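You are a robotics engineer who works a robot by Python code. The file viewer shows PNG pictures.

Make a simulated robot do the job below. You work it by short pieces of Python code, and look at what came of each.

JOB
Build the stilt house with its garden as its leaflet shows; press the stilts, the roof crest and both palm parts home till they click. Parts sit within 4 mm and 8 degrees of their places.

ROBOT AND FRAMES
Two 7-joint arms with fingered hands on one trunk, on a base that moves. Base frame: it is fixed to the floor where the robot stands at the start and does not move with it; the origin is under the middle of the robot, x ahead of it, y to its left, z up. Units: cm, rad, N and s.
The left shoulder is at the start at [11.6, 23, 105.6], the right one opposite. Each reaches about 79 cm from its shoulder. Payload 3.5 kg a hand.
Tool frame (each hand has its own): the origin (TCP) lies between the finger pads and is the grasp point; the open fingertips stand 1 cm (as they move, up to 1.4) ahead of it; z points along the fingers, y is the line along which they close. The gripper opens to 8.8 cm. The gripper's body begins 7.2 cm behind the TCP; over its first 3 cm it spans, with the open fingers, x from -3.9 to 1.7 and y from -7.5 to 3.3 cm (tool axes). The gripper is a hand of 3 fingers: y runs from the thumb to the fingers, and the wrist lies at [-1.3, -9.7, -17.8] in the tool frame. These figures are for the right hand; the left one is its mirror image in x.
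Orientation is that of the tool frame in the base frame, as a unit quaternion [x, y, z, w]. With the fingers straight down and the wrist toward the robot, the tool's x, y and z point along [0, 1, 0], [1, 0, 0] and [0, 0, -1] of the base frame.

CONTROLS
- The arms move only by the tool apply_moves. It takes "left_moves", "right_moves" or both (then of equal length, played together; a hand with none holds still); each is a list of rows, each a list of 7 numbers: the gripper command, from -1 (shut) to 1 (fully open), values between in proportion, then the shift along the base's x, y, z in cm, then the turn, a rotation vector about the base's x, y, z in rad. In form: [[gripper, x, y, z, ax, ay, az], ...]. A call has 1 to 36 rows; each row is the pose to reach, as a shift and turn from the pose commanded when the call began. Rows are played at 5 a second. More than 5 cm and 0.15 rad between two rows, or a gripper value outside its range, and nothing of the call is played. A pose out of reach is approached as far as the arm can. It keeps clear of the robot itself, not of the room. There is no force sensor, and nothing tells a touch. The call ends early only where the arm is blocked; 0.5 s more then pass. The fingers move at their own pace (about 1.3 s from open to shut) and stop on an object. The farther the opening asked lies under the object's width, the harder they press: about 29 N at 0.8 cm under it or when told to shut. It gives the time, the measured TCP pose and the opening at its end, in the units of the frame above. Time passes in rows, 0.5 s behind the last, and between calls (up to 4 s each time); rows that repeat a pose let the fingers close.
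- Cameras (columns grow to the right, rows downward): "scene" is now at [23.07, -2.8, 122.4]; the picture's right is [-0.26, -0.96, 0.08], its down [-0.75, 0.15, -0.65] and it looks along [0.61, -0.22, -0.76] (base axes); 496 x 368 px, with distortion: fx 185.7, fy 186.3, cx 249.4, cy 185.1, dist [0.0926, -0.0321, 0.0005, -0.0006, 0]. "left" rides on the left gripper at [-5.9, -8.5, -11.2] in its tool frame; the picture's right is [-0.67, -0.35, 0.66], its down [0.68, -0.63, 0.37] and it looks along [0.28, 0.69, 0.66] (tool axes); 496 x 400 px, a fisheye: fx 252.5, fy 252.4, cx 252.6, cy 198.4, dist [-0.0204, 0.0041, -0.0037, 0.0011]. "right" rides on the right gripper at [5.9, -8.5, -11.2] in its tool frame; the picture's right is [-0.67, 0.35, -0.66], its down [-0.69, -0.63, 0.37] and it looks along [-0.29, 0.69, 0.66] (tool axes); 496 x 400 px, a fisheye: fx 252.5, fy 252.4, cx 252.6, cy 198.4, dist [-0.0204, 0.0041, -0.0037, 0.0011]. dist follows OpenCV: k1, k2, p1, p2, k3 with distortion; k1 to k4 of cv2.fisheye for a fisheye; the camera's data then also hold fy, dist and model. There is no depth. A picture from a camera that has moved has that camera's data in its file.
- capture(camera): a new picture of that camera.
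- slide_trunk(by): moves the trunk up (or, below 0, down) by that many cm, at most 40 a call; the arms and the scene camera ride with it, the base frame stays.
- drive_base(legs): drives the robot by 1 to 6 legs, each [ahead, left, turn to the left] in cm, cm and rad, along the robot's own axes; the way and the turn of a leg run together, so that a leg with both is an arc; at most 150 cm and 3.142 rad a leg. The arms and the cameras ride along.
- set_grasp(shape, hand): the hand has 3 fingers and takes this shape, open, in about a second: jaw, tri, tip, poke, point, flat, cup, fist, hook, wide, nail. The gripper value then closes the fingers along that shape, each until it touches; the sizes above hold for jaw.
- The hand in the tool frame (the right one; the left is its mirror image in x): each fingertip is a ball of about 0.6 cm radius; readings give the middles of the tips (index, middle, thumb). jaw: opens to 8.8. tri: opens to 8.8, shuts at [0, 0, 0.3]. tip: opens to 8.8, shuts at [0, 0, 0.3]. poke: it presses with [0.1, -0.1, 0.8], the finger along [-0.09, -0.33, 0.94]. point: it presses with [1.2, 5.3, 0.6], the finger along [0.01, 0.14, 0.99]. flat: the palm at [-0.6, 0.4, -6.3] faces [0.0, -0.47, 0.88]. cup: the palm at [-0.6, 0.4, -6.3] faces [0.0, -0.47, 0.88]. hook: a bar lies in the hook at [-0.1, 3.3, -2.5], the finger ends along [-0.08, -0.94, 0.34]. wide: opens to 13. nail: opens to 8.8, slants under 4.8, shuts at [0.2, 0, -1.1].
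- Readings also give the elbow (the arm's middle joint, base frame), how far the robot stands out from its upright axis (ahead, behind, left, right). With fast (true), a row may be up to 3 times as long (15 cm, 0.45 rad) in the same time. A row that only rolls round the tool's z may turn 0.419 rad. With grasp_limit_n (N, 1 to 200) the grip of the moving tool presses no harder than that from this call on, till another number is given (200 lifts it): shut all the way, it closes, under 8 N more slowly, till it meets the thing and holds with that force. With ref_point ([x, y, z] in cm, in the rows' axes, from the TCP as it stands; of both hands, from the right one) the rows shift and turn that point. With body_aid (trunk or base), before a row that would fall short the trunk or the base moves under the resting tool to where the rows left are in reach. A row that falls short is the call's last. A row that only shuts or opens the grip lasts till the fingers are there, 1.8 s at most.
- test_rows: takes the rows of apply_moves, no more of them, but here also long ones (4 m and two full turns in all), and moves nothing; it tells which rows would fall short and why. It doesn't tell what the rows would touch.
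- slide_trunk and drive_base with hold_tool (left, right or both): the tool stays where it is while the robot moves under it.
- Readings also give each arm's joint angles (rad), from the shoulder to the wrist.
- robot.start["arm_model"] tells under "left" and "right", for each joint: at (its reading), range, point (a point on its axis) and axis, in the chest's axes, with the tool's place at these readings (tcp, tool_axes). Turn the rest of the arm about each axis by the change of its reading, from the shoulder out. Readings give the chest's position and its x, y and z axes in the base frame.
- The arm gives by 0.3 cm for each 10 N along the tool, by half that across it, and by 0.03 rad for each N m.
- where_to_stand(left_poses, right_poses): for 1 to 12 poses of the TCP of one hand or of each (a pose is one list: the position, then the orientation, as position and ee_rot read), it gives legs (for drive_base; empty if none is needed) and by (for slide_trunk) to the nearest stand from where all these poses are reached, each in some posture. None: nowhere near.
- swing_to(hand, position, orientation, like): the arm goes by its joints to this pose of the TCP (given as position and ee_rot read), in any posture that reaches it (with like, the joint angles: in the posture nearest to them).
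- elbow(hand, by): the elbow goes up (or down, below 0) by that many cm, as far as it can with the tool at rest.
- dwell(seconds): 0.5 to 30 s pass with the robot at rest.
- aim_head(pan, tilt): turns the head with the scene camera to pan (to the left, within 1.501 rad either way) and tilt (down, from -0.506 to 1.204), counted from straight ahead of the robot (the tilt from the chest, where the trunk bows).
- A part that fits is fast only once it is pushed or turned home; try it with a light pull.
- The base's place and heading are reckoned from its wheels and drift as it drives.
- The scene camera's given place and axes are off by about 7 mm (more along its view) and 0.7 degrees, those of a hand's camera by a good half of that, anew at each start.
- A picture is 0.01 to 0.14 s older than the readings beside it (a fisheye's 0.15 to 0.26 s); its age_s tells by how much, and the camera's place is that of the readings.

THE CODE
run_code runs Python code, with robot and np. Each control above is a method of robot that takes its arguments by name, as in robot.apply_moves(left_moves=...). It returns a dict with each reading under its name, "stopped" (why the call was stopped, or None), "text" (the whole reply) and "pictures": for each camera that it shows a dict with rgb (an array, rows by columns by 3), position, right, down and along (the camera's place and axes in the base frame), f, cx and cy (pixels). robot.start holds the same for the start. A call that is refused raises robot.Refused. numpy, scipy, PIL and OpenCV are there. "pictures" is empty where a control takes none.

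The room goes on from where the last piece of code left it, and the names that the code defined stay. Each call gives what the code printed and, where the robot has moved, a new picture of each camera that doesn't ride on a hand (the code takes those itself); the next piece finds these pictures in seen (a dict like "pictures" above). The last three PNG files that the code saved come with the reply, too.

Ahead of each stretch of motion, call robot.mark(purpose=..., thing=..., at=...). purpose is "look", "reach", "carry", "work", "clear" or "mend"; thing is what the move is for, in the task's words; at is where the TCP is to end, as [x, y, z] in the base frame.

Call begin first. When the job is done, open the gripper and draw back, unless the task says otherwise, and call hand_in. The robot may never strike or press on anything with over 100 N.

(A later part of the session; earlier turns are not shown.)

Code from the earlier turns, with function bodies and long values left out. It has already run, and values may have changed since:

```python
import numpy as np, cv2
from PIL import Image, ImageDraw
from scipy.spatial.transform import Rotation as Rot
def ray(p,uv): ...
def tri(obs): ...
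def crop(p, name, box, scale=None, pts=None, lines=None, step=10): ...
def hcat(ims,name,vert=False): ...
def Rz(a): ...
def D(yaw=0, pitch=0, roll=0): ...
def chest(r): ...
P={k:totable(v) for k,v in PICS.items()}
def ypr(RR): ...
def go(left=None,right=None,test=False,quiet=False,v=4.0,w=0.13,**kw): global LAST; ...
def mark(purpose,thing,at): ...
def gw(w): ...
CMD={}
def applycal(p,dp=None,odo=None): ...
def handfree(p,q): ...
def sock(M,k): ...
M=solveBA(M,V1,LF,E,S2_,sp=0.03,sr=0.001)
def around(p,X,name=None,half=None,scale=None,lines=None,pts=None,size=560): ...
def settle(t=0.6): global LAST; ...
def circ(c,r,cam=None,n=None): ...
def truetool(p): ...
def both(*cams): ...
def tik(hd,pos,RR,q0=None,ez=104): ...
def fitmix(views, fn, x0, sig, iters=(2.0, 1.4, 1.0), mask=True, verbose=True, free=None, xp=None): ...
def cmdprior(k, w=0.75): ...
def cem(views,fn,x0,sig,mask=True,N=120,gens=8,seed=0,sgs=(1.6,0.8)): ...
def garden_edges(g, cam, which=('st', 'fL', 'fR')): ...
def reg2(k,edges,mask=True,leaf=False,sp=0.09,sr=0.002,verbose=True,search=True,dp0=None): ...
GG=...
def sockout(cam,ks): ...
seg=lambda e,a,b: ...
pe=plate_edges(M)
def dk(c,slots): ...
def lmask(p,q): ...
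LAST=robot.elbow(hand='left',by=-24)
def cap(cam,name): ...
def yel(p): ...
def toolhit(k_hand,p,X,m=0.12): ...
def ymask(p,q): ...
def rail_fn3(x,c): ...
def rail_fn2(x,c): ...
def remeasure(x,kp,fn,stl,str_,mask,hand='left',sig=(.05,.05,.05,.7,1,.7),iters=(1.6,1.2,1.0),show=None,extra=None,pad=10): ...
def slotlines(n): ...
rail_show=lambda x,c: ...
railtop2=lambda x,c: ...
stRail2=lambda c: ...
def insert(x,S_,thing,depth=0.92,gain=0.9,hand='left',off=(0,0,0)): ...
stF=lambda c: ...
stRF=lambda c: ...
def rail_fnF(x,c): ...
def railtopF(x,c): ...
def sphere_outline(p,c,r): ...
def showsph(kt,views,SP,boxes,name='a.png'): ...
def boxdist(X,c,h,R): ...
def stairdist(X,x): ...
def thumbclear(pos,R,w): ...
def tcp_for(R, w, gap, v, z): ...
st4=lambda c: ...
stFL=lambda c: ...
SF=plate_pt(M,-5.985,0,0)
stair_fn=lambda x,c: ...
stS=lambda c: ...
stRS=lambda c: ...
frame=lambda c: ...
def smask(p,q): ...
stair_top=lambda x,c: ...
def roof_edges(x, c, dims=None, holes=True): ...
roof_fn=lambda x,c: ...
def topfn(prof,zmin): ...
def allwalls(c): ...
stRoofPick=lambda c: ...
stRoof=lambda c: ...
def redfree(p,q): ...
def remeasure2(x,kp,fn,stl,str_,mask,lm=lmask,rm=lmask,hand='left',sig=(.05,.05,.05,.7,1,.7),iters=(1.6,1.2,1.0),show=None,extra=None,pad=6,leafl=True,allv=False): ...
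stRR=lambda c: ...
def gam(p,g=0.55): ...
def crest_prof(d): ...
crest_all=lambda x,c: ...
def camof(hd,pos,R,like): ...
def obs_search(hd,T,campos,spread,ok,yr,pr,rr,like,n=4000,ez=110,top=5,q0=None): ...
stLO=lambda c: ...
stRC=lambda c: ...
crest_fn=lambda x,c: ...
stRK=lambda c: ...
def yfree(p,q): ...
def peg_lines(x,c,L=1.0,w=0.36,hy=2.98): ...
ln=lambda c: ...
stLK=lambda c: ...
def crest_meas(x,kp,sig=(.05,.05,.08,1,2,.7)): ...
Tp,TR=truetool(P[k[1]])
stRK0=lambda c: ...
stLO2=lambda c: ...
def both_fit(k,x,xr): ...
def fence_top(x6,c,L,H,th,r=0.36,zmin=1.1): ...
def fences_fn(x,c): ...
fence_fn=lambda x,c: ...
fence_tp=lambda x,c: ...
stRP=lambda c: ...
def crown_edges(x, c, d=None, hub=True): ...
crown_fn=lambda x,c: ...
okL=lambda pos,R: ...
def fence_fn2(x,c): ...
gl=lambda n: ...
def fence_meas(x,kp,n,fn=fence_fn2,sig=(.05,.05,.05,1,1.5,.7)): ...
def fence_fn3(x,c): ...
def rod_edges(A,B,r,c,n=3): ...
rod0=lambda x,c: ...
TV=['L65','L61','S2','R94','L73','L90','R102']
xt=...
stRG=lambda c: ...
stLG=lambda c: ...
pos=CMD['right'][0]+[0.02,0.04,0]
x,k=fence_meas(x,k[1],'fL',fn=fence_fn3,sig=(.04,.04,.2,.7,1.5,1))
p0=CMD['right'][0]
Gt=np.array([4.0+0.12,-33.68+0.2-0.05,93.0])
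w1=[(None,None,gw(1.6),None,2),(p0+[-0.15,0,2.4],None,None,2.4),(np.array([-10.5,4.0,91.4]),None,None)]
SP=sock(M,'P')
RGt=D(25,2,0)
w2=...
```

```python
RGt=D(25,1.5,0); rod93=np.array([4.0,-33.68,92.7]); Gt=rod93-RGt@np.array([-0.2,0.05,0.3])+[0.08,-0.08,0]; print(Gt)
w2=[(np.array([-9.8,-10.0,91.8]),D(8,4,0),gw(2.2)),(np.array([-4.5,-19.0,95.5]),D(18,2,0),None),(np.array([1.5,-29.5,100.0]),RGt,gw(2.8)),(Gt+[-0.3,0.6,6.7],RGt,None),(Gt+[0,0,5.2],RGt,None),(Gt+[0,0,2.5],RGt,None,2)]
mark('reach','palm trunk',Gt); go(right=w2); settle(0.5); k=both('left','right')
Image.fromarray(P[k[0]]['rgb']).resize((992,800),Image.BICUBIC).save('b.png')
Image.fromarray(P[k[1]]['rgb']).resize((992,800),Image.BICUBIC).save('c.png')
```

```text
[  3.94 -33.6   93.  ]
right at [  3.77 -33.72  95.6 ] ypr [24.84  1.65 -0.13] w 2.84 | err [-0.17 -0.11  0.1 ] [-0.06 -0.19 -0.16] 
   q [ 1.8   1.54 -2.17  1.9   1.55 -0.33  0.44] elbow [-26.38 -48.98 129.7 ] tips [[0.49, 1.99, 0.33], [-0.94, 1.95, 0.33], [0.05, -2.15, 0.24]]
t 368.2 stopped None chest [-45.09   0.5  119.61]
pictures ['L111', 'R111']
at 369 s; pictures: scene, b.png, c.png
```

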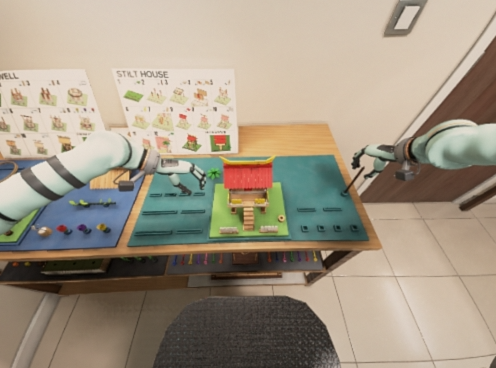

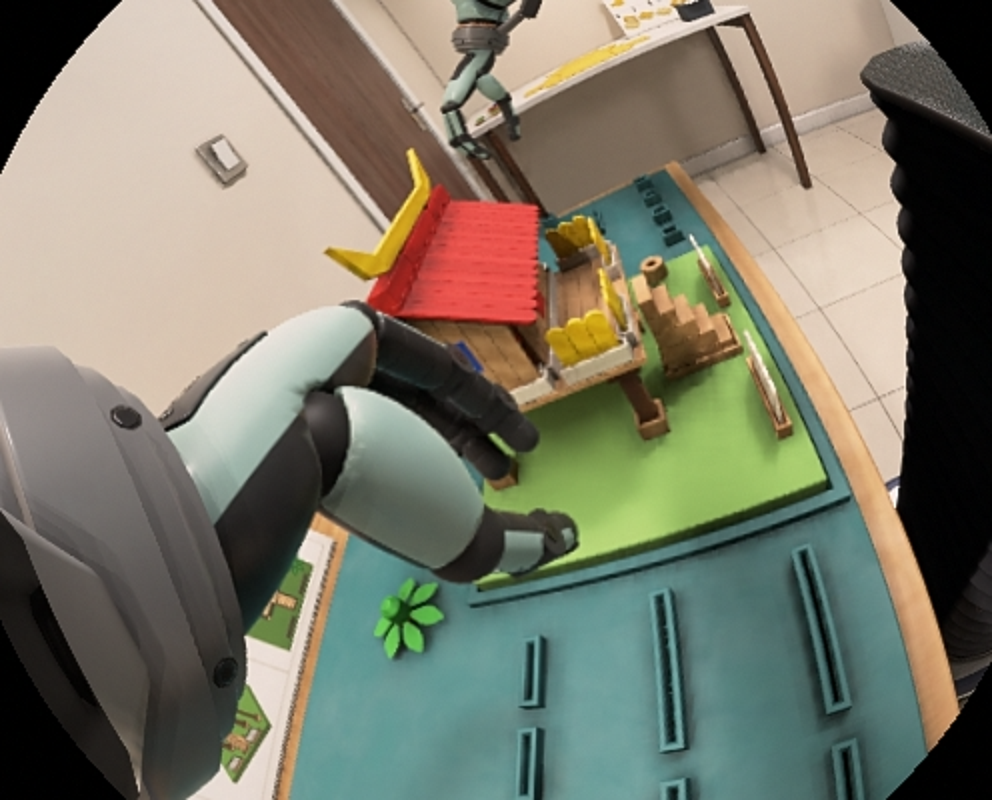

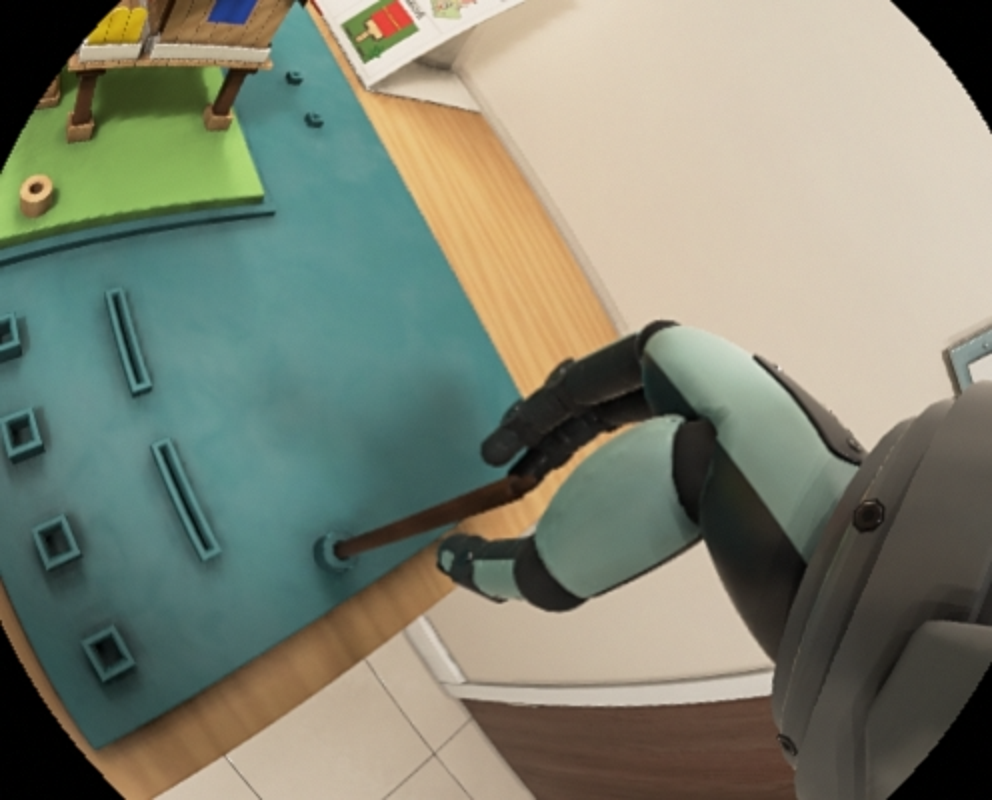

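```python
stRT=lambda c:[seg(pe[1],0,0.9),seg(pe[0],0.75,1)]+sockout(c,['NR','FR'])+dk(c,('pR','gR'))
reg2(k[1],stRT,mask=lmask,leaf=True)
def rmask_open(p,q):
    q=np.asarray(q,float)
    if p['cam']=='right' and p.get('width',0)>2 and p['width']<4: return (np.hypot(q[...,0]-250,q[...,1]-199)<274)&(q[...,0]<250)&(q[...,1]<266+0*q[...,0])|handfree(p,q)
    return lmask(p,q)
xt=fitmix(TV+[k[1]],rod0,xt,[.1,.1,.2,.2,.05],iters=(2,1.3,1.0),mask=rmask_open)
A=np.r_[xt[0:2],84.6]; B=np.r_[xt[2:4],95.0]; at=lambda z:A+(B-A)*(z-84.6)/10.4
crop(P[k[1]],'a.png',(145,205,285,305),9,lines=[np.array(e[:2]) for e in rod0(xt,P[k[1]])]+[circ(at(96.5),0.37),circ(at(97.28),0.16),circ(at(84.15),0.95)])
Tp,TR=truetool(P[k[1]]); print('rod in tool',TR.T@(at(92.7)-(Tp-[0,0,2.5])))
```

```text
reg R111 true-cmd [-0.07  0.19  0.19] rot [4.3  0.52 0.76] 43 1 med 0.16
[3.934, -33.505, 4.038, -33.831, 0.368] 
  +- [0.02, 0.04, 0.02, 0.03, 0.01] 
   {'L65': (44, 0.11), 'L61': (44, 0.1), 'S2': (25, 0.2), 'R94': (24, 0.11), 'L73': (16, 0.16), 'L90': (23, 0.32), 'R111': (4, 0.41)} {}
Traceback (most recent call last):
  File "code200", line 9, in <module>
    crop(P[k[1]],'a.png',(145,205,285,305),9,lines=[np.array(e[:2]) for e in rod0(xt,P[k[1]])]+[circ(at(96.5),0.37),circ(at(97.28),0.16),circ(at(84.15),0.95)])
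                                                                                                ~~~~^^^^^^^^^^^^^^^
  File "code25", line 3, in circ
    if n is None: n=np.asarray(c)-cam['position']
                                  ~~~^^^^^^^^^^^^
TypeError: 'NoneType' object is not subscriptable
at 369 s; pictures: none, as the robot has not moved
```

```python
def ring(c,r,R=np.eye(3),n=25):
    t=np.linspace(0,2*np.pi,n); return np.asarray(c)+r*np.stack([np.cos(t),np.sin(t),0*t],1)@R.T
crop(gam(P[k[1]],0.7),'a.png',(145,205,285,305),9,lines=[np.array(e[:2]) for e in rod0(xt,P[k[1]])]+[ring(at(96.5),0.37),ring(at(97.28),0.16),ring(at(84.15),0.95)])
Tp,TR=truetool(P[k[1]]); print('rod in tool',TR.T@(at(92.7)-(Tp-[0,0,2.5])))
```

```text
rod in tool [-0.37 -0.03  0.49]
at 369 s; pictures: a.png
```

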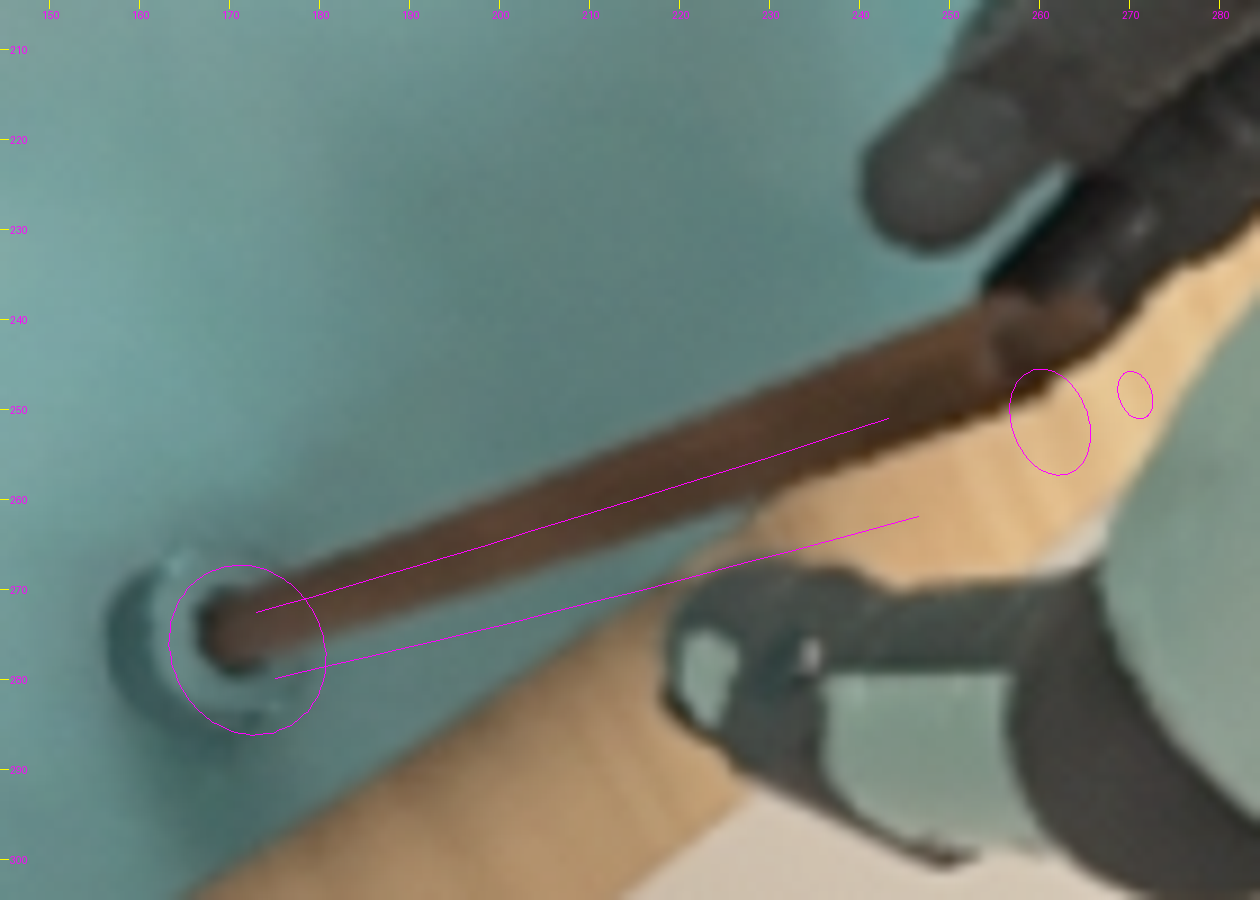

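```python
kk=k[1]
for nm,dp in(('reg',M['d'+kk].copy()),('prior',cmdprior(kk))):
    applycal(P[kk],dp)
    top_,e1=tri([(P['L65'],(165.3,128.7)),(P['L61'],(182,116.7)),(P['S2'],(388,139.3)),(P[kk],(265.3,240.7))])
    ft_,e2=tri([(P['L65'],(234,156.3)),(P['L61'],(241,157)),(P['S2'],(359,172)),(P['R94'],(341,350)),(P['L73'],(447.5,32)),(P[kk],(170.5,274.7))])
    Tp,TR=truetool(P[kk]); X=ft_+(top_-ft_)*(92.7-ft_[2])/(top_[2]-ft_[2])
    print(nm,top_,e1,ft_,e2,'\n  rod in tool',TR.T@(X-(Tp-[0,0,2.5])),Tp-CMD['right'][0])
hcat([around(P[k[0]],[top_,ft_],half=45,size=700,pts=[top_,ft_]),crop(P[kk],None,(0,10,150,135),5,lines=[np.array(e[:2]) for e in stRT(P[kk]) if len(e)<3 or e[2]])],'a.png')
```

```text
reg [  3.9  -33.43  97.36] [array([ 0. , -0.2]), array([-0.1, -0.3]), array([-0.8,  0. ]), array([1. , 1.4])] [  3.91 -33.33  84.34] [array([-0.4,  0.5]), array([ 1.2, -0.6]), array([-0.4, -0.1]), array([0.1, 0.2]), array([ 0.1, -0.2]), array([1.4, 0.4])] 
  rod in tool [0.01 0.03 0.49] [-0.07  0.19  0.19]
prior [  3.94 -33.57  97.3 ] [array([ 0.2, -0.2]), array([-0. , -0.1]), array([-0.4,  0.1]), array([1.4, 0.1])] [  3.98 -33.51  84.21] [array([-0.3,  0.6]), array([ 1.1, -0.4]), array([-0.1, -0. ]), array([ 0.2, -0. ]), array([ 0.5, -0.3]), array([ 1.1, -0.5])] 
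  rod in tool [0.08 0.03 0.32] [ 0.01 -0.03  0.02]
at 369 s; pictures: a.png
```

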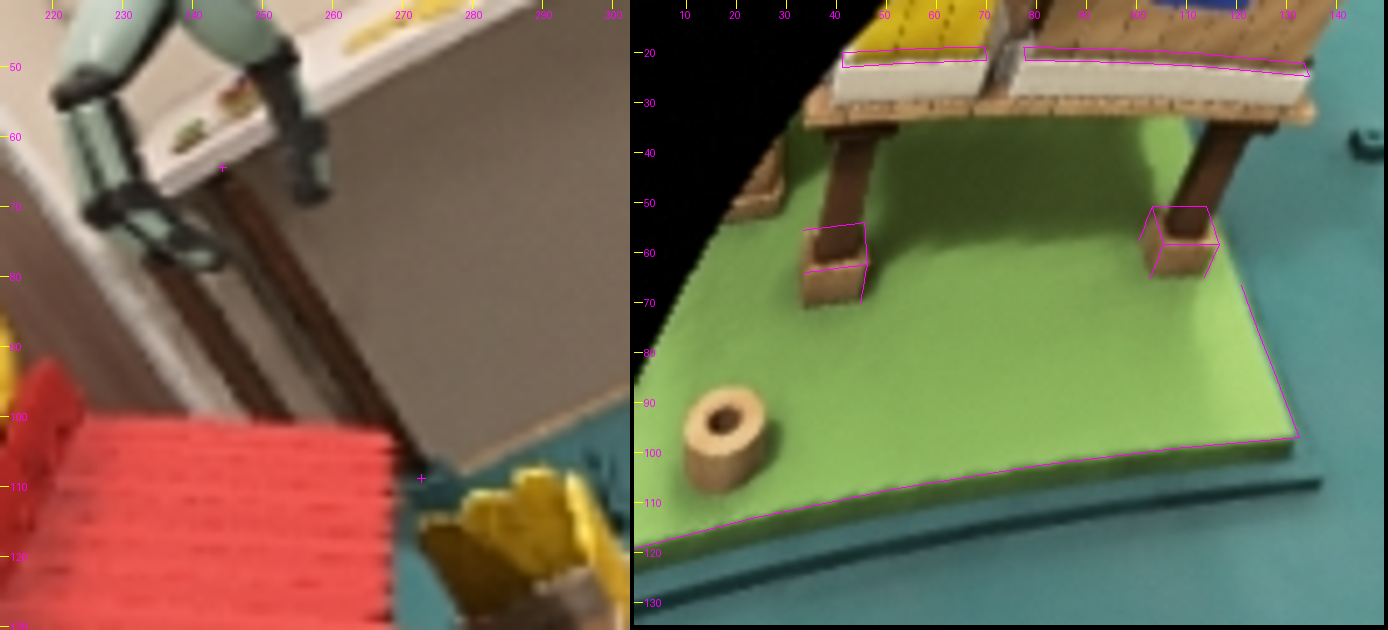

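```python
G=CMD['right'][0]+RGt@np.array([0.19,0,0])+[0,0,-2.5]; G[2]=93.0
mark('reach','palm trunk',G)
go(right=[(G,None,gw(2.0),1.3),(None,None,-1.0)],grasp_limit_n=8)
k=both('left','right'); kg=k[1]
M['d'+kg]=cmdprior(kg); applycal(P[kg],M['d'+kg])
Tp,TR=truetool(P[kg])
crop(gam(P[kg],0.7),'a.png',(145,205,285,305),9,lines=[np.array(e[:2]) for e in rod_edges(ft_,top_,0.37,P[kg])]+[ring(ft_,0.95)])
```

```text
right at [  3.82 -33.45  92.88] ypr [24.84  1.55 -0.19] w 0.01 | err [-0.04 -0.02 -0.12] [-0.15 -0.12 -0.16] 
   q [ 1.65  1.5  -2.07  1.89  1.35 -0.3   0.59] elbow [-25.71 -48.81 128.25] tips [[0.5, 0.38, 0.26], [-1.04, 0.6, 0.45], [0.09, -0.53, 0.22]]
t 371.3 stopped None chest [-45.06   0.46 119.78]
pictures ['L112', 'R112']
at 371 s; pictures: scene, a.png
```

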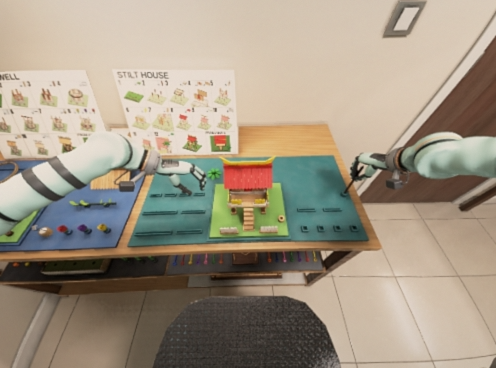

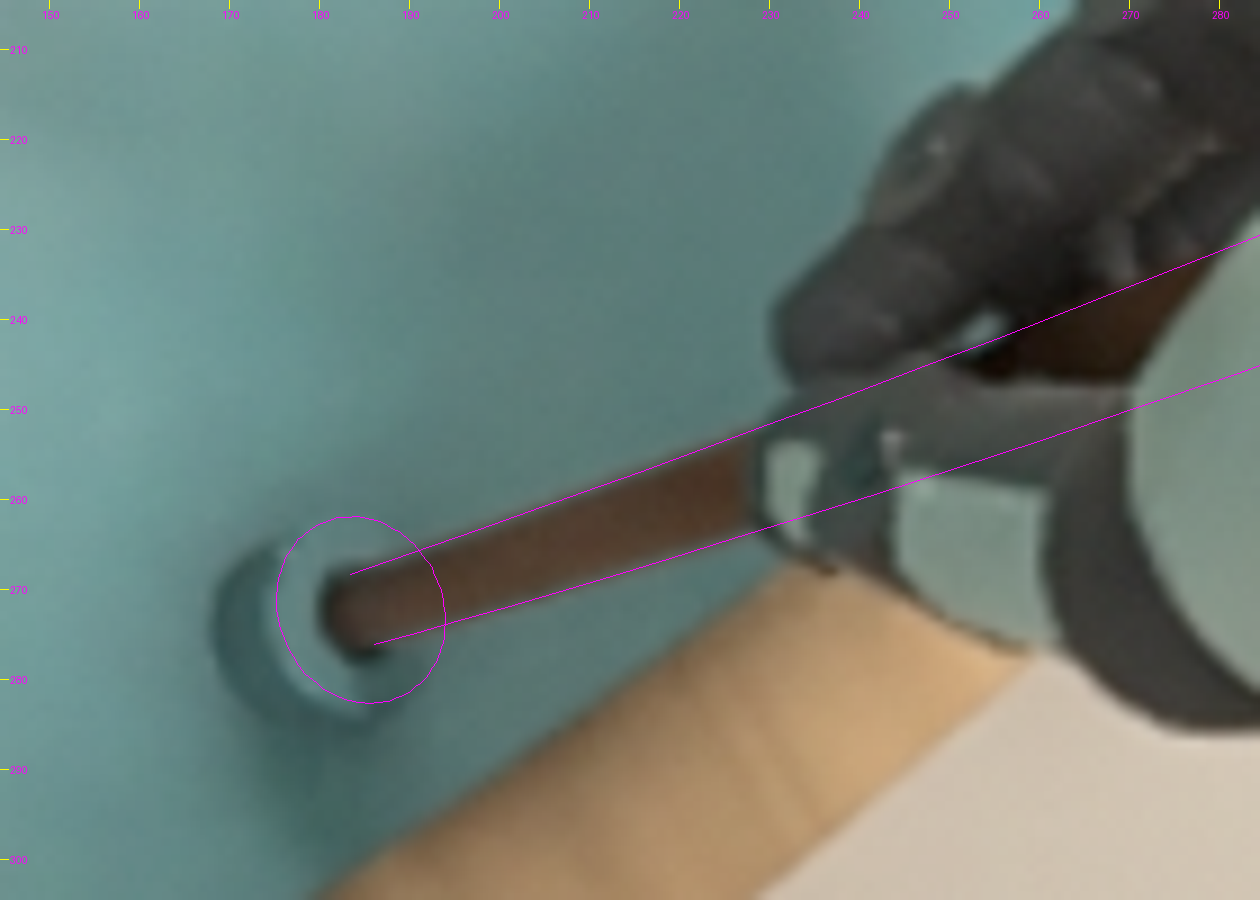

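```python
G=CMD['right'][0]; mark('carry','palm trunk',SP+[0,0,9.2])
go(right=[(G+[0,0,2.0],None,None,1.0),(G+[-0.5,1.2,4.3],None,None,2.6)])
k=both('left','right'); kl=k[1]
M['d'+kl]=cmdprior(kl); applycal(P[kl],M['d'+kl])
dd=CMD['right'][0]-G
crop(gam(P[kl],0.7),'a.png',(145,205,285,305),9,lines=[np.array(e[:2]) for e in rod_edges(ft_+dd-[0,0,1.65],top_+dd,0.37,P[kl])]+[ring(ft_+dd-[0,0,1.65],0.37)])
```

```text
right at [  3.26 -32.16  97.25] ypr [24.74  1.45 -0.24] w 0.01 | err [-0.11  0.07 -0.05] [-0.24 -0.05 -0.26] 
   q [ 1.77  1.57 -2.06  1.97  1.48 -0.43  0.57] elbow [-27.24 -49.38 129.56] tips [[0.54, 0.2, 0.19], [-1.04, 0.6, 0.45], [0.26, -0.3, 0.19]]
t 372.5 stopped None chest [-45.08   0.48 119.78]
pictures ['L113', 'R113']
at 373 s; pictures: scene, a.png
```

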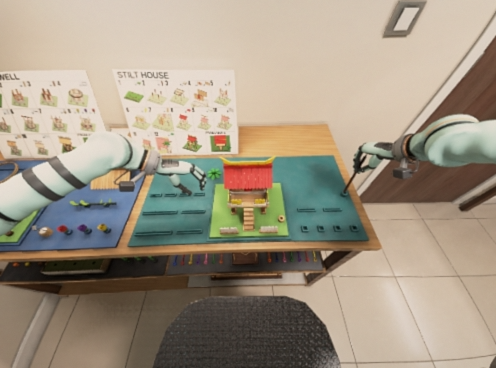

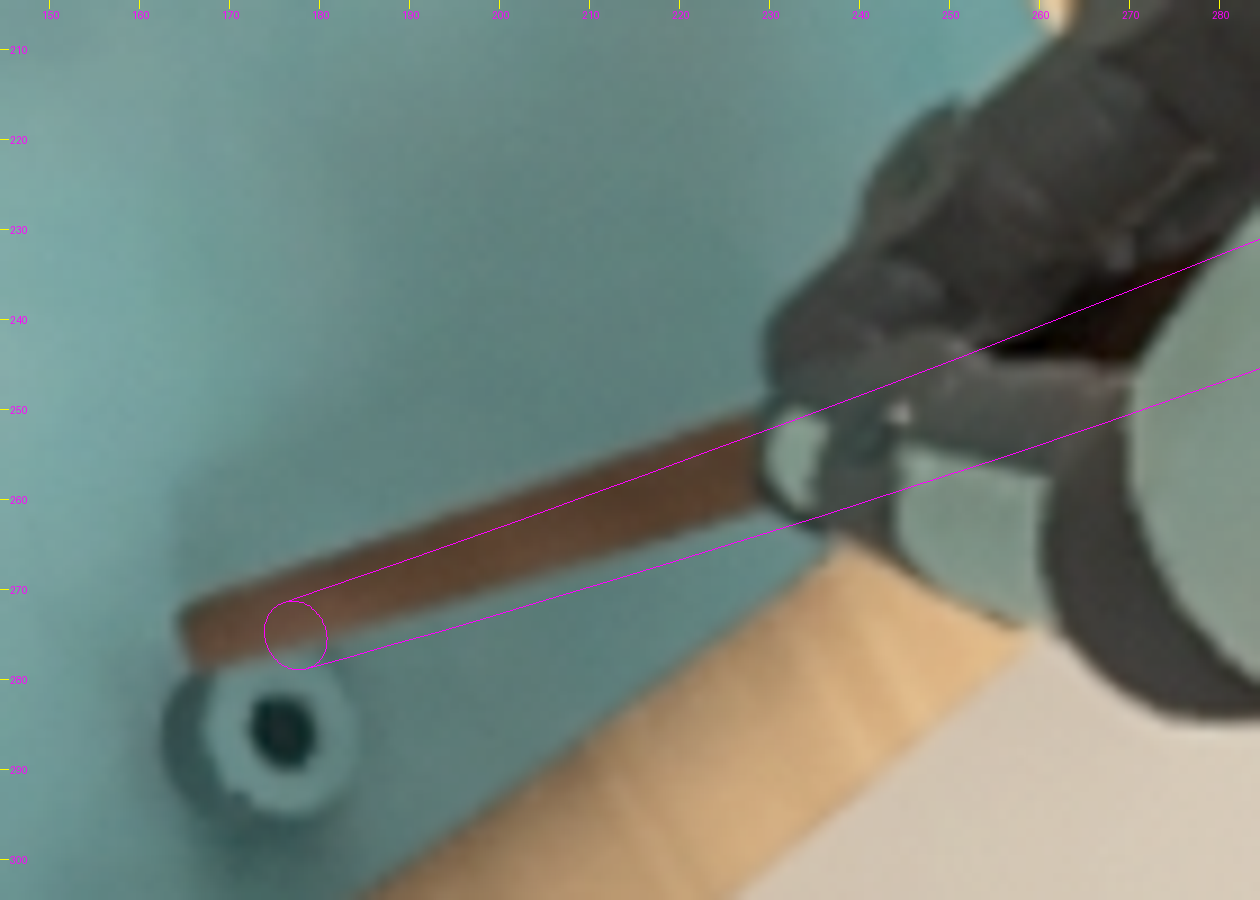

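```python
def rod_from(p,uv,gp=(-0.35,0.15,0.3),L=10.15):
    Tp,TR=truetool(p); g=Tp+TR@np.array(gp); d=ray(p,uv); o=p['position']-g
    b=o@d; t=-b+np.sqrt(b*b-(o@o-L*L)); F=p['position']+d*t; return F,g
F,g=rod_from(P[kl],(168,275.3)); ax=(g-F)/np.linalg.norm(g-F); print(F,g,np.degrees(ax[:2]))
ps=cap('scene','S113')
hcat([around(P[k[0]],[F,g],half=45,size=700,pts=[F,g]),around(ps,[F,g],half=30,size=700,pts=[F,g])],'a.png')
```

```text
[  2.57 -31.88  86.91] [  3.62 -32.42  96.99] [ 5.92 -3.05]
at 373 s; pictures: a.png
```

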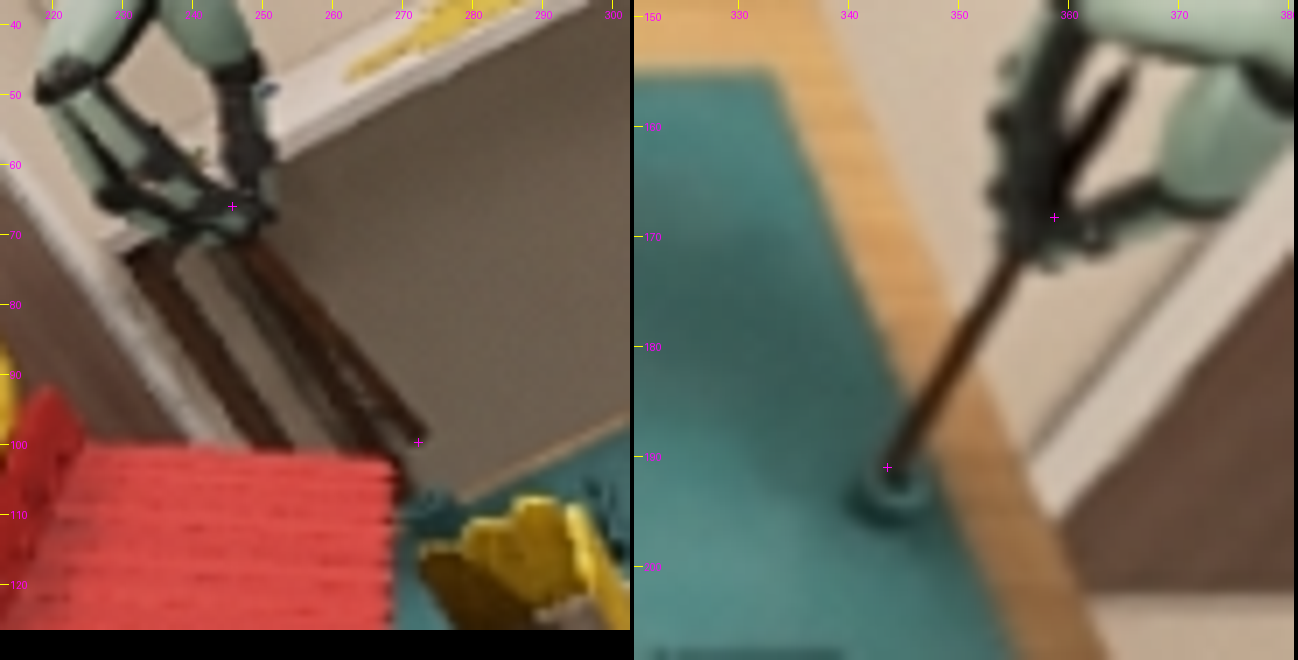

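```python
def upright(ax): 
    w=np.cross(ax,[0,0,1.]); return Rot.from_rotvec(w/np.linalg.norm(w)*np.arcsin(np.linalg.norm(w))).as_matrix()
def rod_aim(F,ax,Ft,dyaw=0,hd='right',gain=1.0):
    Q=Rz(np.radians(dyaw))@Rot.from_rotvec(gain*Rot.from_matrix(upright(ax)).as_rotvec()).as_matrix(); p,RR,_=CMD[hd]; return Ft+Q@(p-F),Q@RR
cp,cR=chest(LAST)
for dy in(0,15,30,45):
    pos,RR=rod_aim(F,ax,SP+[0,0,1.2],dy); tik('right',pos,RR,None,125)
    print('   ',end=''); go(right=[(np.array([-2.0,-21,97.2]),None,None),(pos,RR,None),(pos-[0,0,3.5],RR,None)],test=True)
```

```text
right [ -6.36 -10.27  96.99] [25.33  5.57 -5.29] [ 1.59  1.08 -1.71  2.46  0.93 -1.38  1.97] 0.0 0.00 elbow [-15.73 -41.23 125.  ] reach 25.2
   8 rows: every row is in reach
right fingertips at the last pose, as now bent (base frame): [[63.3, -37.3, 93.3], [64.4, -38.4, 93.3], [63.0, -37.8, 93.3]]
right [ -6.4  -10.36  96.99] [40.33  5.57 -5.29] [ 1.55  1.19 -1.69  2.43  0.84 -1.05  1.56] 0.0 0.00 elbow [-17.92 -43.75 125.  ] reach 25.8
   8 rows: every row is in reach
right fingertips at the last pose, as now bent (base frame): [[63.1, -37.4, 93.3], [64.5, -38.1, 93.3], [63.0, -38.0, 93.3]]
right [ -6.42 -10.45  96.99] [55.33  5.57 -5.29] [ 1.52  1.26 -1.67  2.37  0.92 -0.74  1.08] 0.0 0.00 elbow [-19.51 -45.27 125.  ] reach 27.5
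   10 rows: every row is in reach
right fingertips at the last pose, as now bent (base frame): [[63.0, -37.6, 93.3], [64.5, -37.9, 93.3], [63.0, -38.2, 93.3]]
right [ -6.41 -10.54  96.99] [70.33  5.57 -5.29] [ 1.51  1.28 -1.65  2.28  1.29 -0.53  0.41] 0.0 0.00 elbow [-20.12 -45.79 125.01] reach 29.8
   12 rows: every row is in reach
right fingertips at the last pose, as now bent (base frame): [[62.9, -37.8, 93.3], [64.5, -37.7, 93.3], [63.1, -38.3, 93.3]]
at 373 s; pictures: scene
```

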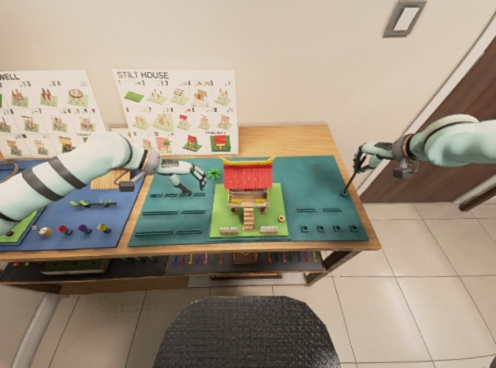

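```python
pos,RR=rod_aim(F,ax,SP+[0,0,1.2],20); print(pos,ypr(RR))
mark('carry','palm trunk',pos-[0,0,2.6])
go(right=[(pos+[0.6,-2.0,0.3],RR,None),(pos,RR,None,1.2)],grasp_limit_n=4); settle(0.5); k=both('left','right')
stLP=lambda c:garden_edges(GG,c,('fL',))[:0]+[seg(pe[2],0.1,1),seg(pe[3],0,0.6)]+sockout(c,['NL'])+[e for e in stair_fn(np.r_[SF,0.45,0,0],c) if min(e[0][2],e[1][2])>85]
reg2(k[0],stLP,mask=lmask)
Image.fromarray(P[k[1]]['rgb']).resize((992,800),Image.BICUBIC).save('c.png')
crop(gam(P[k[0]],0.8),'b.png',(270,30,370,150),8,lines=[ring(SP,0.45),ring(SP,0.95)])
```

```text
[ -6.41 -10.39  96.99] [45.33  5.57 -5.29]
right at [ -6.51 -10.3   96.94] ypr [45.25  5.4  -5.19] w 0.01 | err [-0.11  0.08 -0.05] [-0.05  0.19 -0.06] 
   q [ 1.6   1.21 -1.75  2.43  0.82 -0.93  1.47] elbow [-18.18 -44.1  126.09] tips [[0.54, 0.2, 0.19], [-0.84, 0.74, 0.48], [0.1, -0.37, 0.1]]
t 375.1 stopped None chest [-45.     0.56 119.72]
pictures ['L114', 'R114']
reg L114 true-cmd [-0.14  0.23 -0.03] rot [ 0.86  0.9  -0.82] 97 0 med 0.19
at 376 s; pictures: scene, c.png, b.png
```

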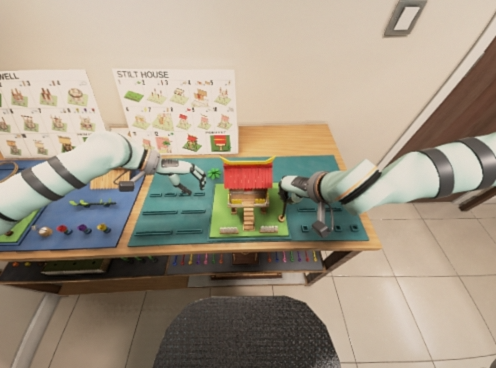

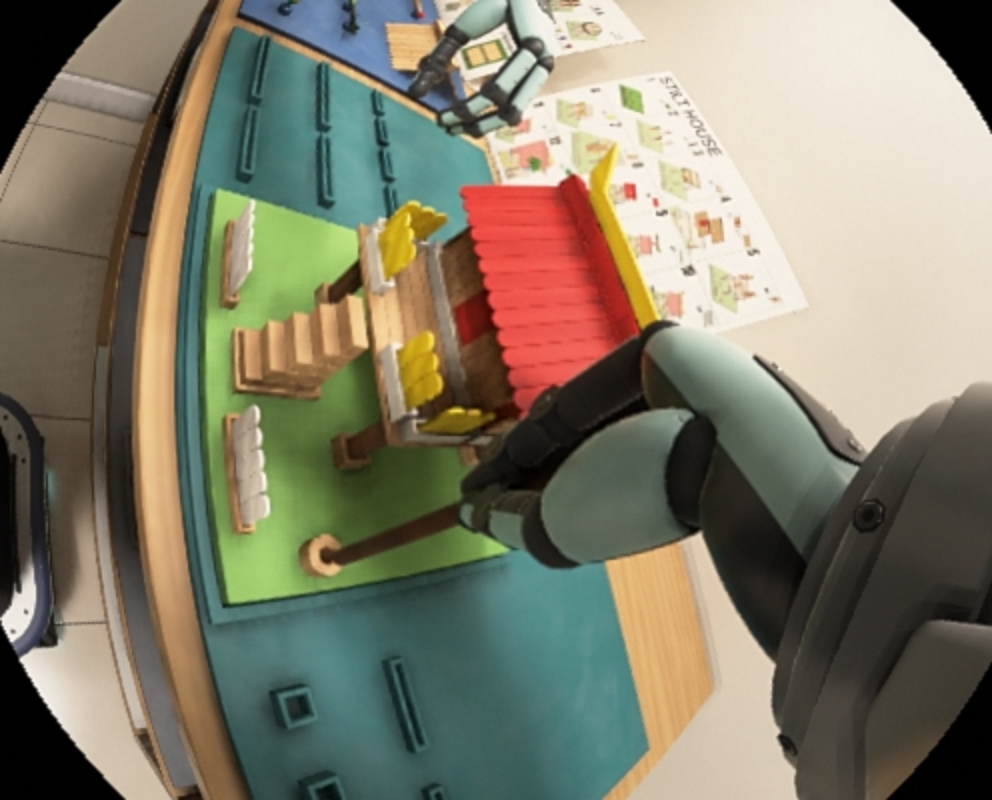

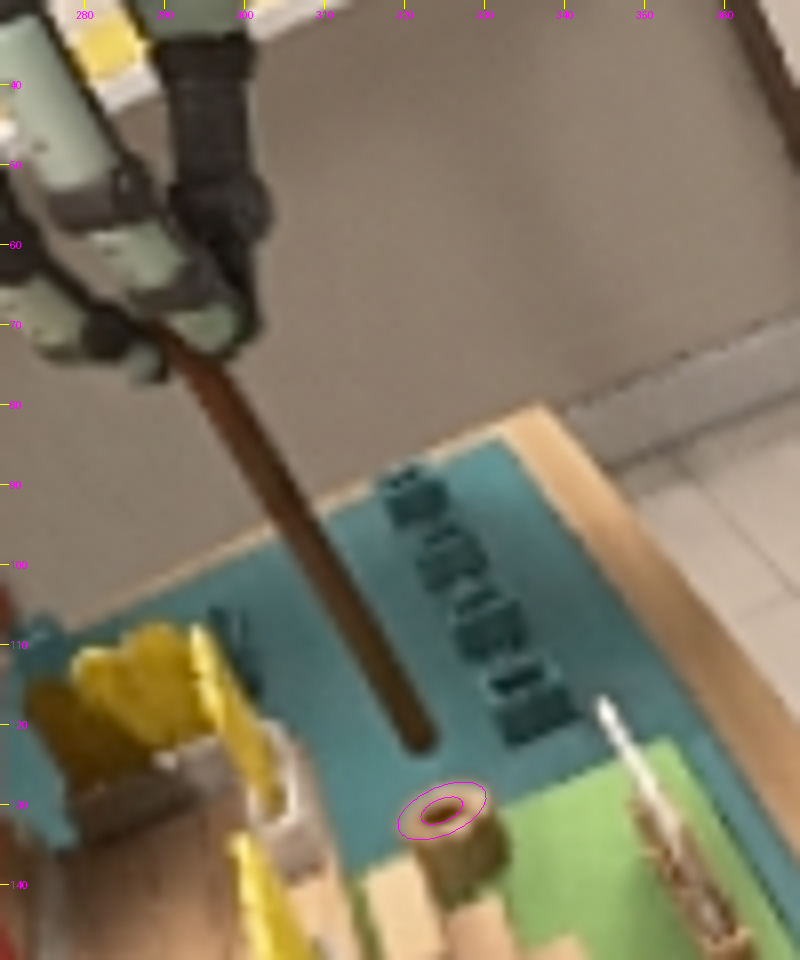

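```python
def ring_edges(cn,r,c,R=np.eye(3),n=12,sel=None):
    pts=ring(cn,r/np.cos(np.pi/n)**0.67,R,n+1); out=[]; d=c['position']-cn; d=d-R[:,2]*(d@R[:,2]); d/=np.linalg.norm(d)
    for i in range(n):
        m=((pts[i]+pts[i+1])/2-cn)/r; out.append((pts[i],pts[i+1],True if sel is None else bool(m@d>sel),'e'))
    return out
def rodax(x): a=np.array([np.tan(np.radians(x[3])),np.tan(np.radians(x[4])),1.]); return a/np.linalg.norm(a)
RR_=0.365
def rod_fn(x,c,z0=0.15,z1=8.3,foot=True):
    a=rodax(x); e=rod_edges(x[:3]+a*z0,x[:3]+a*z1,RR_,c,4)
    if foot: e+=ring_edges(x[:3],RR_,c,upright(a).T if np.hypot(*a[:2])>1e-9 else np.eye(3),8,0.3)
    return e
stRS2=lambda c:[seg(pe[1],0.3,1),seg(pe[2],0,1),seg(pe[3],0,0.3)]+sockout(c,['NR'])+ring_edges(SP,0.95,c,sel=-0.5)+[e for e in stair_fn(np.r_[SF,0.45,0,0],c) if min(e[0][2],e[1][2])>85]
stLP2=lambda c:stLP(c)+ring_edges(SP,0.95,c)
reg2(k[0],stLP2,mask=lmask); reg2(k[1],stRS2,mask=lmask,leaf=True)
x0=np.r_[SP+[-0.2,0,1.2],0.1,0.1]
xa=cem(k,rod_fn,x0,[.2,.2,.15,1.5,1.5],mask=lmask,N=150,gens=10); print(xa)
x=fitmix(k,rod_fn,xa,[.1,.1,.15,1,1],iters=(1.3,1.0),mask=lmask); print(x[:3]-SP)
sockring=lambda c:ring_edges(SP,0.95,c)+ring_edges(SP,0.44,c)
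def rod_over(k,x):
    hcat([around(P[kk],[SP+[0,0,1.0]],half=20,size=720,lines=[np.array(e[:2]) for e in rod_fn(x,P[kk])+sockring(P[kk]) if e[2]]) for kk in k],'a.png')
rod_over(k,x)
```

```text
reg L114 true-cmd [-0.14  0.25 -0.02] rot [ 0.37  0.78 -0.67] 109 0 med 0.19
reg R114 true-cmd [-0.14  0.05 -0.18] rot [ 1.81 -0.58 -0.7 ] 176 18 med 0.17
[ -6.3  -10.76  86.7    2.16   3.16]
[-6.32, -10.789, 86.714, 2.528, 3.467] 
  +- [0.02, 0.01, 0.04, 0.22, 0.13] 
   {'L114': (40, 0.09), 'R114': (52, 0.2)} {}
[-0.25 -0.32  1.34]
at 376 s; pictures: a.png
```

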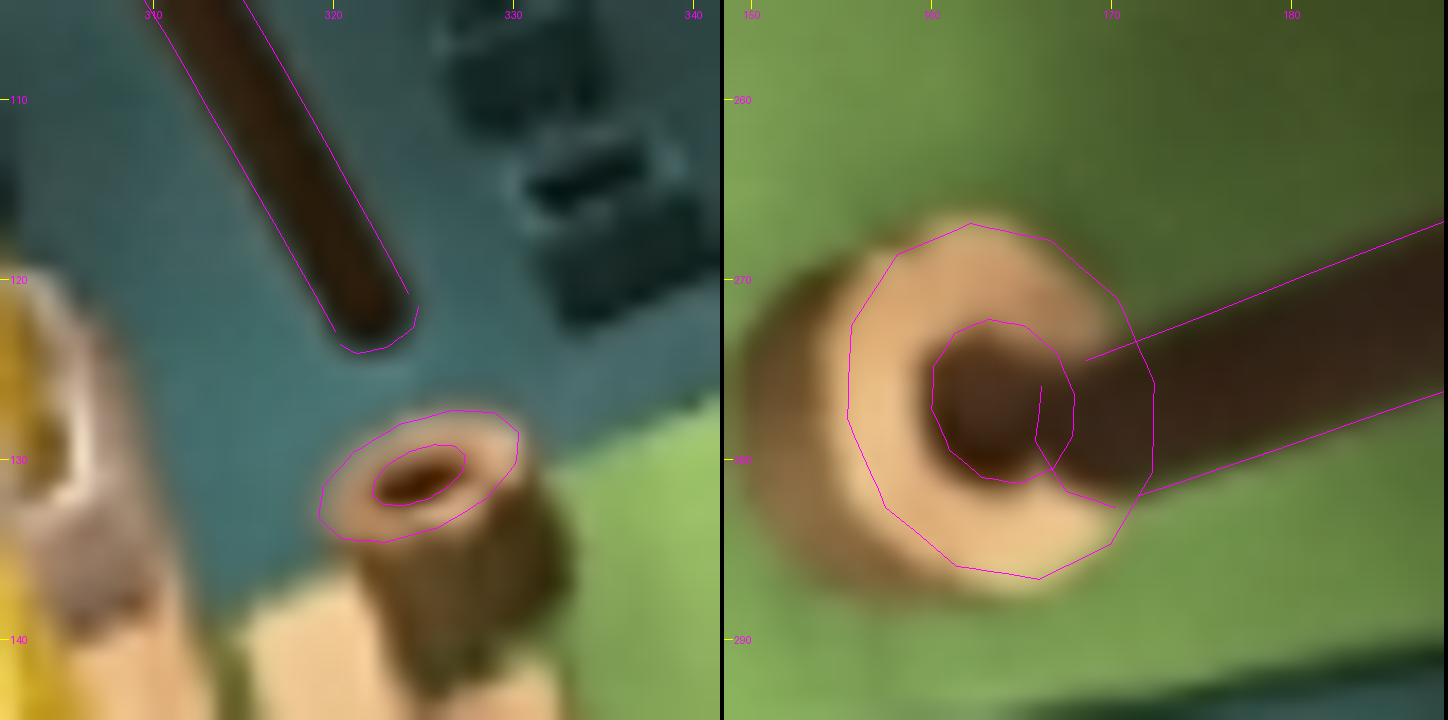

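```python
sfn=lambda s,c:ring_edges(s[:3],s[3],c,sel=(-0.55 if c['cam']=='right' and c['position'][2]>104 else None))+ring_edges(s[:3],s[4],c,sel=(-0.3 if c['cam']=='right' and c['position'][2]>104 else None))
for vs in(k,['R102','L111','L82','L73','R90']):
    s=fitmix(vs,sfn,np.r_[SP,0.97,0.44],[.1,.1,.03,.03,.03],iters=(1.3,1.0),mask=lmask); print(s[:3]-SP)
    if vs is k: SP2=s[:3].copy(); SR=s[3:]
pos,RR=rod_aim(x[:3],rodax(x),SP2+[-0.03,-0.03,0.4]); print(pos-CMD['right'][0],ypr(RR))
mark('carry','palm trunk',pos-[0,0,1.6])
go(right=[(pos+[0,0,0.35],RR,None),(pos,RR,None)])
sockring=lambda c:ring_edges(SP2,SR[0],c)+ring_edges(SP2,SR[1],c)
stRS2=lambda c:[seg(pe[1],0.3,1),seg(pe[2],0,1),seg(pe[3],0,0.3)]+sockout(c,['NR'])+ring_edges(SP2,SR[0],c,sel=-0.5)+[e for e in stair_fn(np.r_[SF,0.45,0,0],c) if min(e[0][2],e[1][2])>85]
stLP2=lambda c:stLP(c)+ring_edges(SP2,SR[0],c,sel=-0.4)
def rod_meas(x0,fn=rod_fn,sig=(.12,.12,.06,1,1)):
    settle(0.5); k=both('left','right')
    reg2(k[0],stLP2,mask=lmask); reg2(k[1],stRS2,mask=lmask,leaf=True)
    xa=cem(k,fn,x0,sig,mask=lmask,N=120,gens=8)
    x=fitmix(k,fn,xa,sig,iters=(1.2,1.0),mask=lmask); print('foot off',x[:3]-SP2,'lean',x[3:]); rod_over(k,x); return x,k
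x,k=rod_meas(np.r_[SP2+[0,0,0.4],0.1,0.1])
```

```text
[-6.132, -10.5, 85.327, 0.994, 0.438] 
  +- [0.02, 0.01, 0.02, 0.01, 0.01] 
   {'L114': (24, 0.17), 'R114': (18, 0.16)} {}
[-0.06 -0.03 -0.05]
[-6.058, -10.479, 85.352, 0.986, 0.422] 
  +- [0.01, 0.0, 0.01, 0.0, 0.01] 
   {'R102': (52, 0.17), 'L111': (16, 0.53), 'L82': (23, 0.3), 'L73': (36, 0.18), 'R90': (18, 0.06)} {}
[ 0.01 -0.   -0.02]
[-0.3  -0.36 -1.  ] [45.24  9.81 -4.65]
right at [ -6.71 -10.62  95.77] ypr [45.29  9.8  -4.56] w 0.01 | err [-0.    0.12 -0.23] [0.05 0.07 0.06] 
   q [ 1.49  1.24 -1.72  2.45  0.64 -0.91  1.52] elbow [-19.58 -45.22 124.28] tips [[0.54, 0.2, 0.19], [-0.84, 0.74, 0.48], [0.1, -0.37, 0.1]]
t 376.4 stopped None chest [-45.     0.55 119.72]
pictures ['L115', 'R115']
reg L115 true-cmd [-0.14  0.22 -0.01] rot [ 0.52  0.77 -1.28] 106 0 med 0.19
reg R115 true-cmd [-0.07  0.07 -0.19] rot [ 2.56 -1.2  -0.26] 186 15 med 0.19
[-6.133, -10.436, 85.715, -0.006, -0.448] 
  +- [0.02, 0.01, 0.05, 0.24, 0.14] 
   {'L115': (38, 0.1), 'R115': (50, 0.2)} {}
foot off [-0.    0.06  0.39] lean [-0.01 -0.45]
at 377 s; pictures: scene, a.png
```

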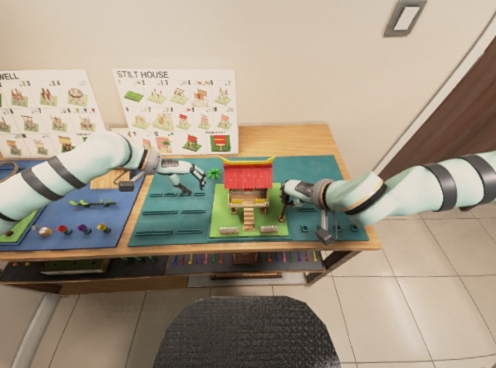

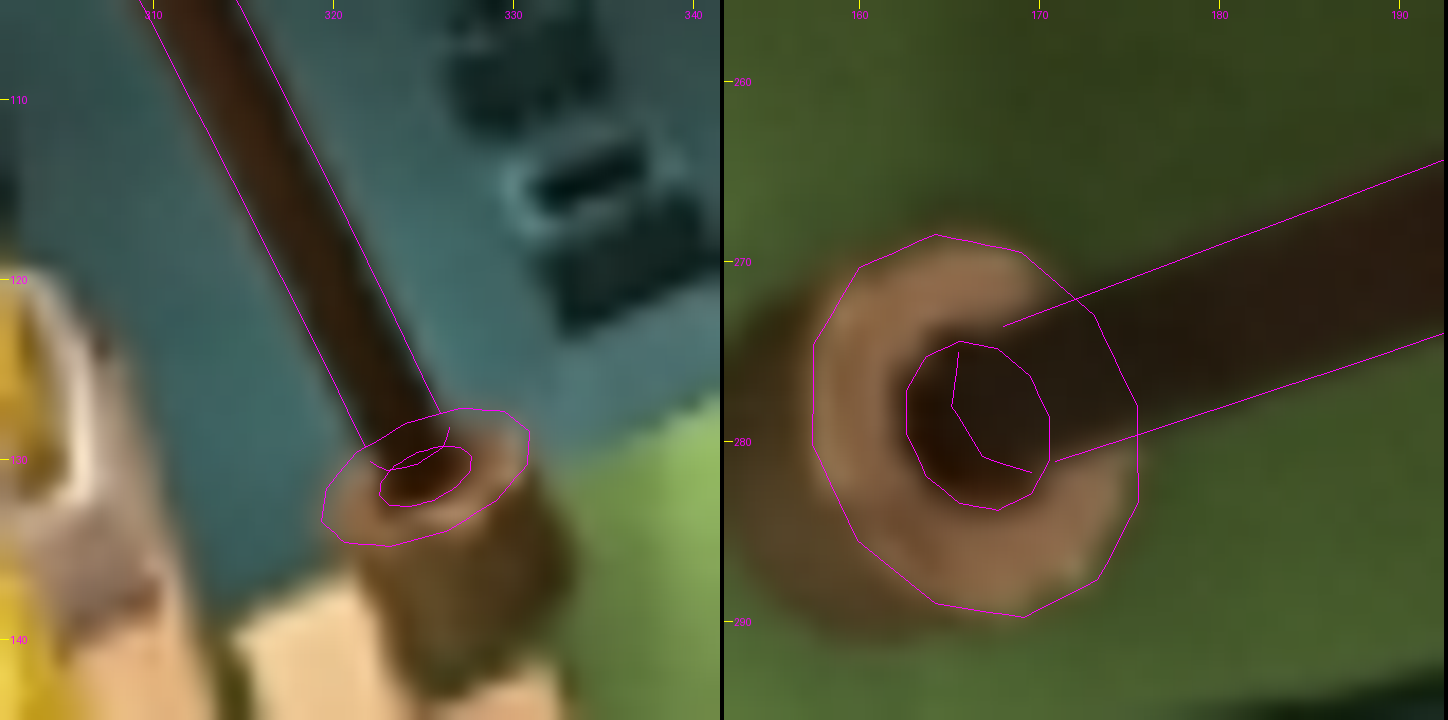

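```python
p0=CMD['right'][0]+[0,-0.02,0]; xh=x.copy(); kh=k
mark('carry','palm trunk',p0-[0,0,1.55])
go(right=[(p0-[0,0,0.3],None,None),(p0-[0,0,0.65],None,None),(p0-[0,0,1.1],None,None),(p0-[0,0,1.55],None,None)])
rod_up=lambda x,c:rod_fn(x,c,1.9,8.3,False)
x,k=rod_meas(x-[0,0,1.55,0,0],rod_up,(.1,.1,.001,1,1))
crop(gam(P[k[0]],0.7),'b.png',(270,20,350,150),7)
```

```text
right at [ -6.86 -10.82  94.44] ypr [45.29  9.8  -4.56] w 0.01 | err [-0.16 -0.06 -0.01] [0.05 0.07 0.06] 
   q [ 1.43  1.23 -1.72  2.43  0.58 -0.91  1.52] elbow [-19.26 -45.71 122.59] tips [[0.54, 0.2, 0.19], [-0.84, 0.74, 0.48], [0.1, -0.37, 0.1]]
t 378.0 stopped None chest [-45.     0.54 119.72]
pictures ['L116', 'R116']
reg L116 true-cmd [-0.13  0.23 -0.03] rot [ 0.73  0.94 -1.36] 106 0 med 0.22
reg R116 true-cmd [-0.12 -0.09 -0.23] rot [ 2.19 -0.45 -2.5 ] 198 14 med 0.22
[-6.141, -10.509, 84.165, -0.314, -1.089] 
  +- [0.03, 0.02, 0.0, 0.34, 0.2] 
   {'L116': (26, 0.1), 'R116': (37, 0.2)} {}
foot off [-0.01 -0.01 -1.16] lean [-0.31 -1.09]
at 379 s; pictures: scene, a.png, b.png
```

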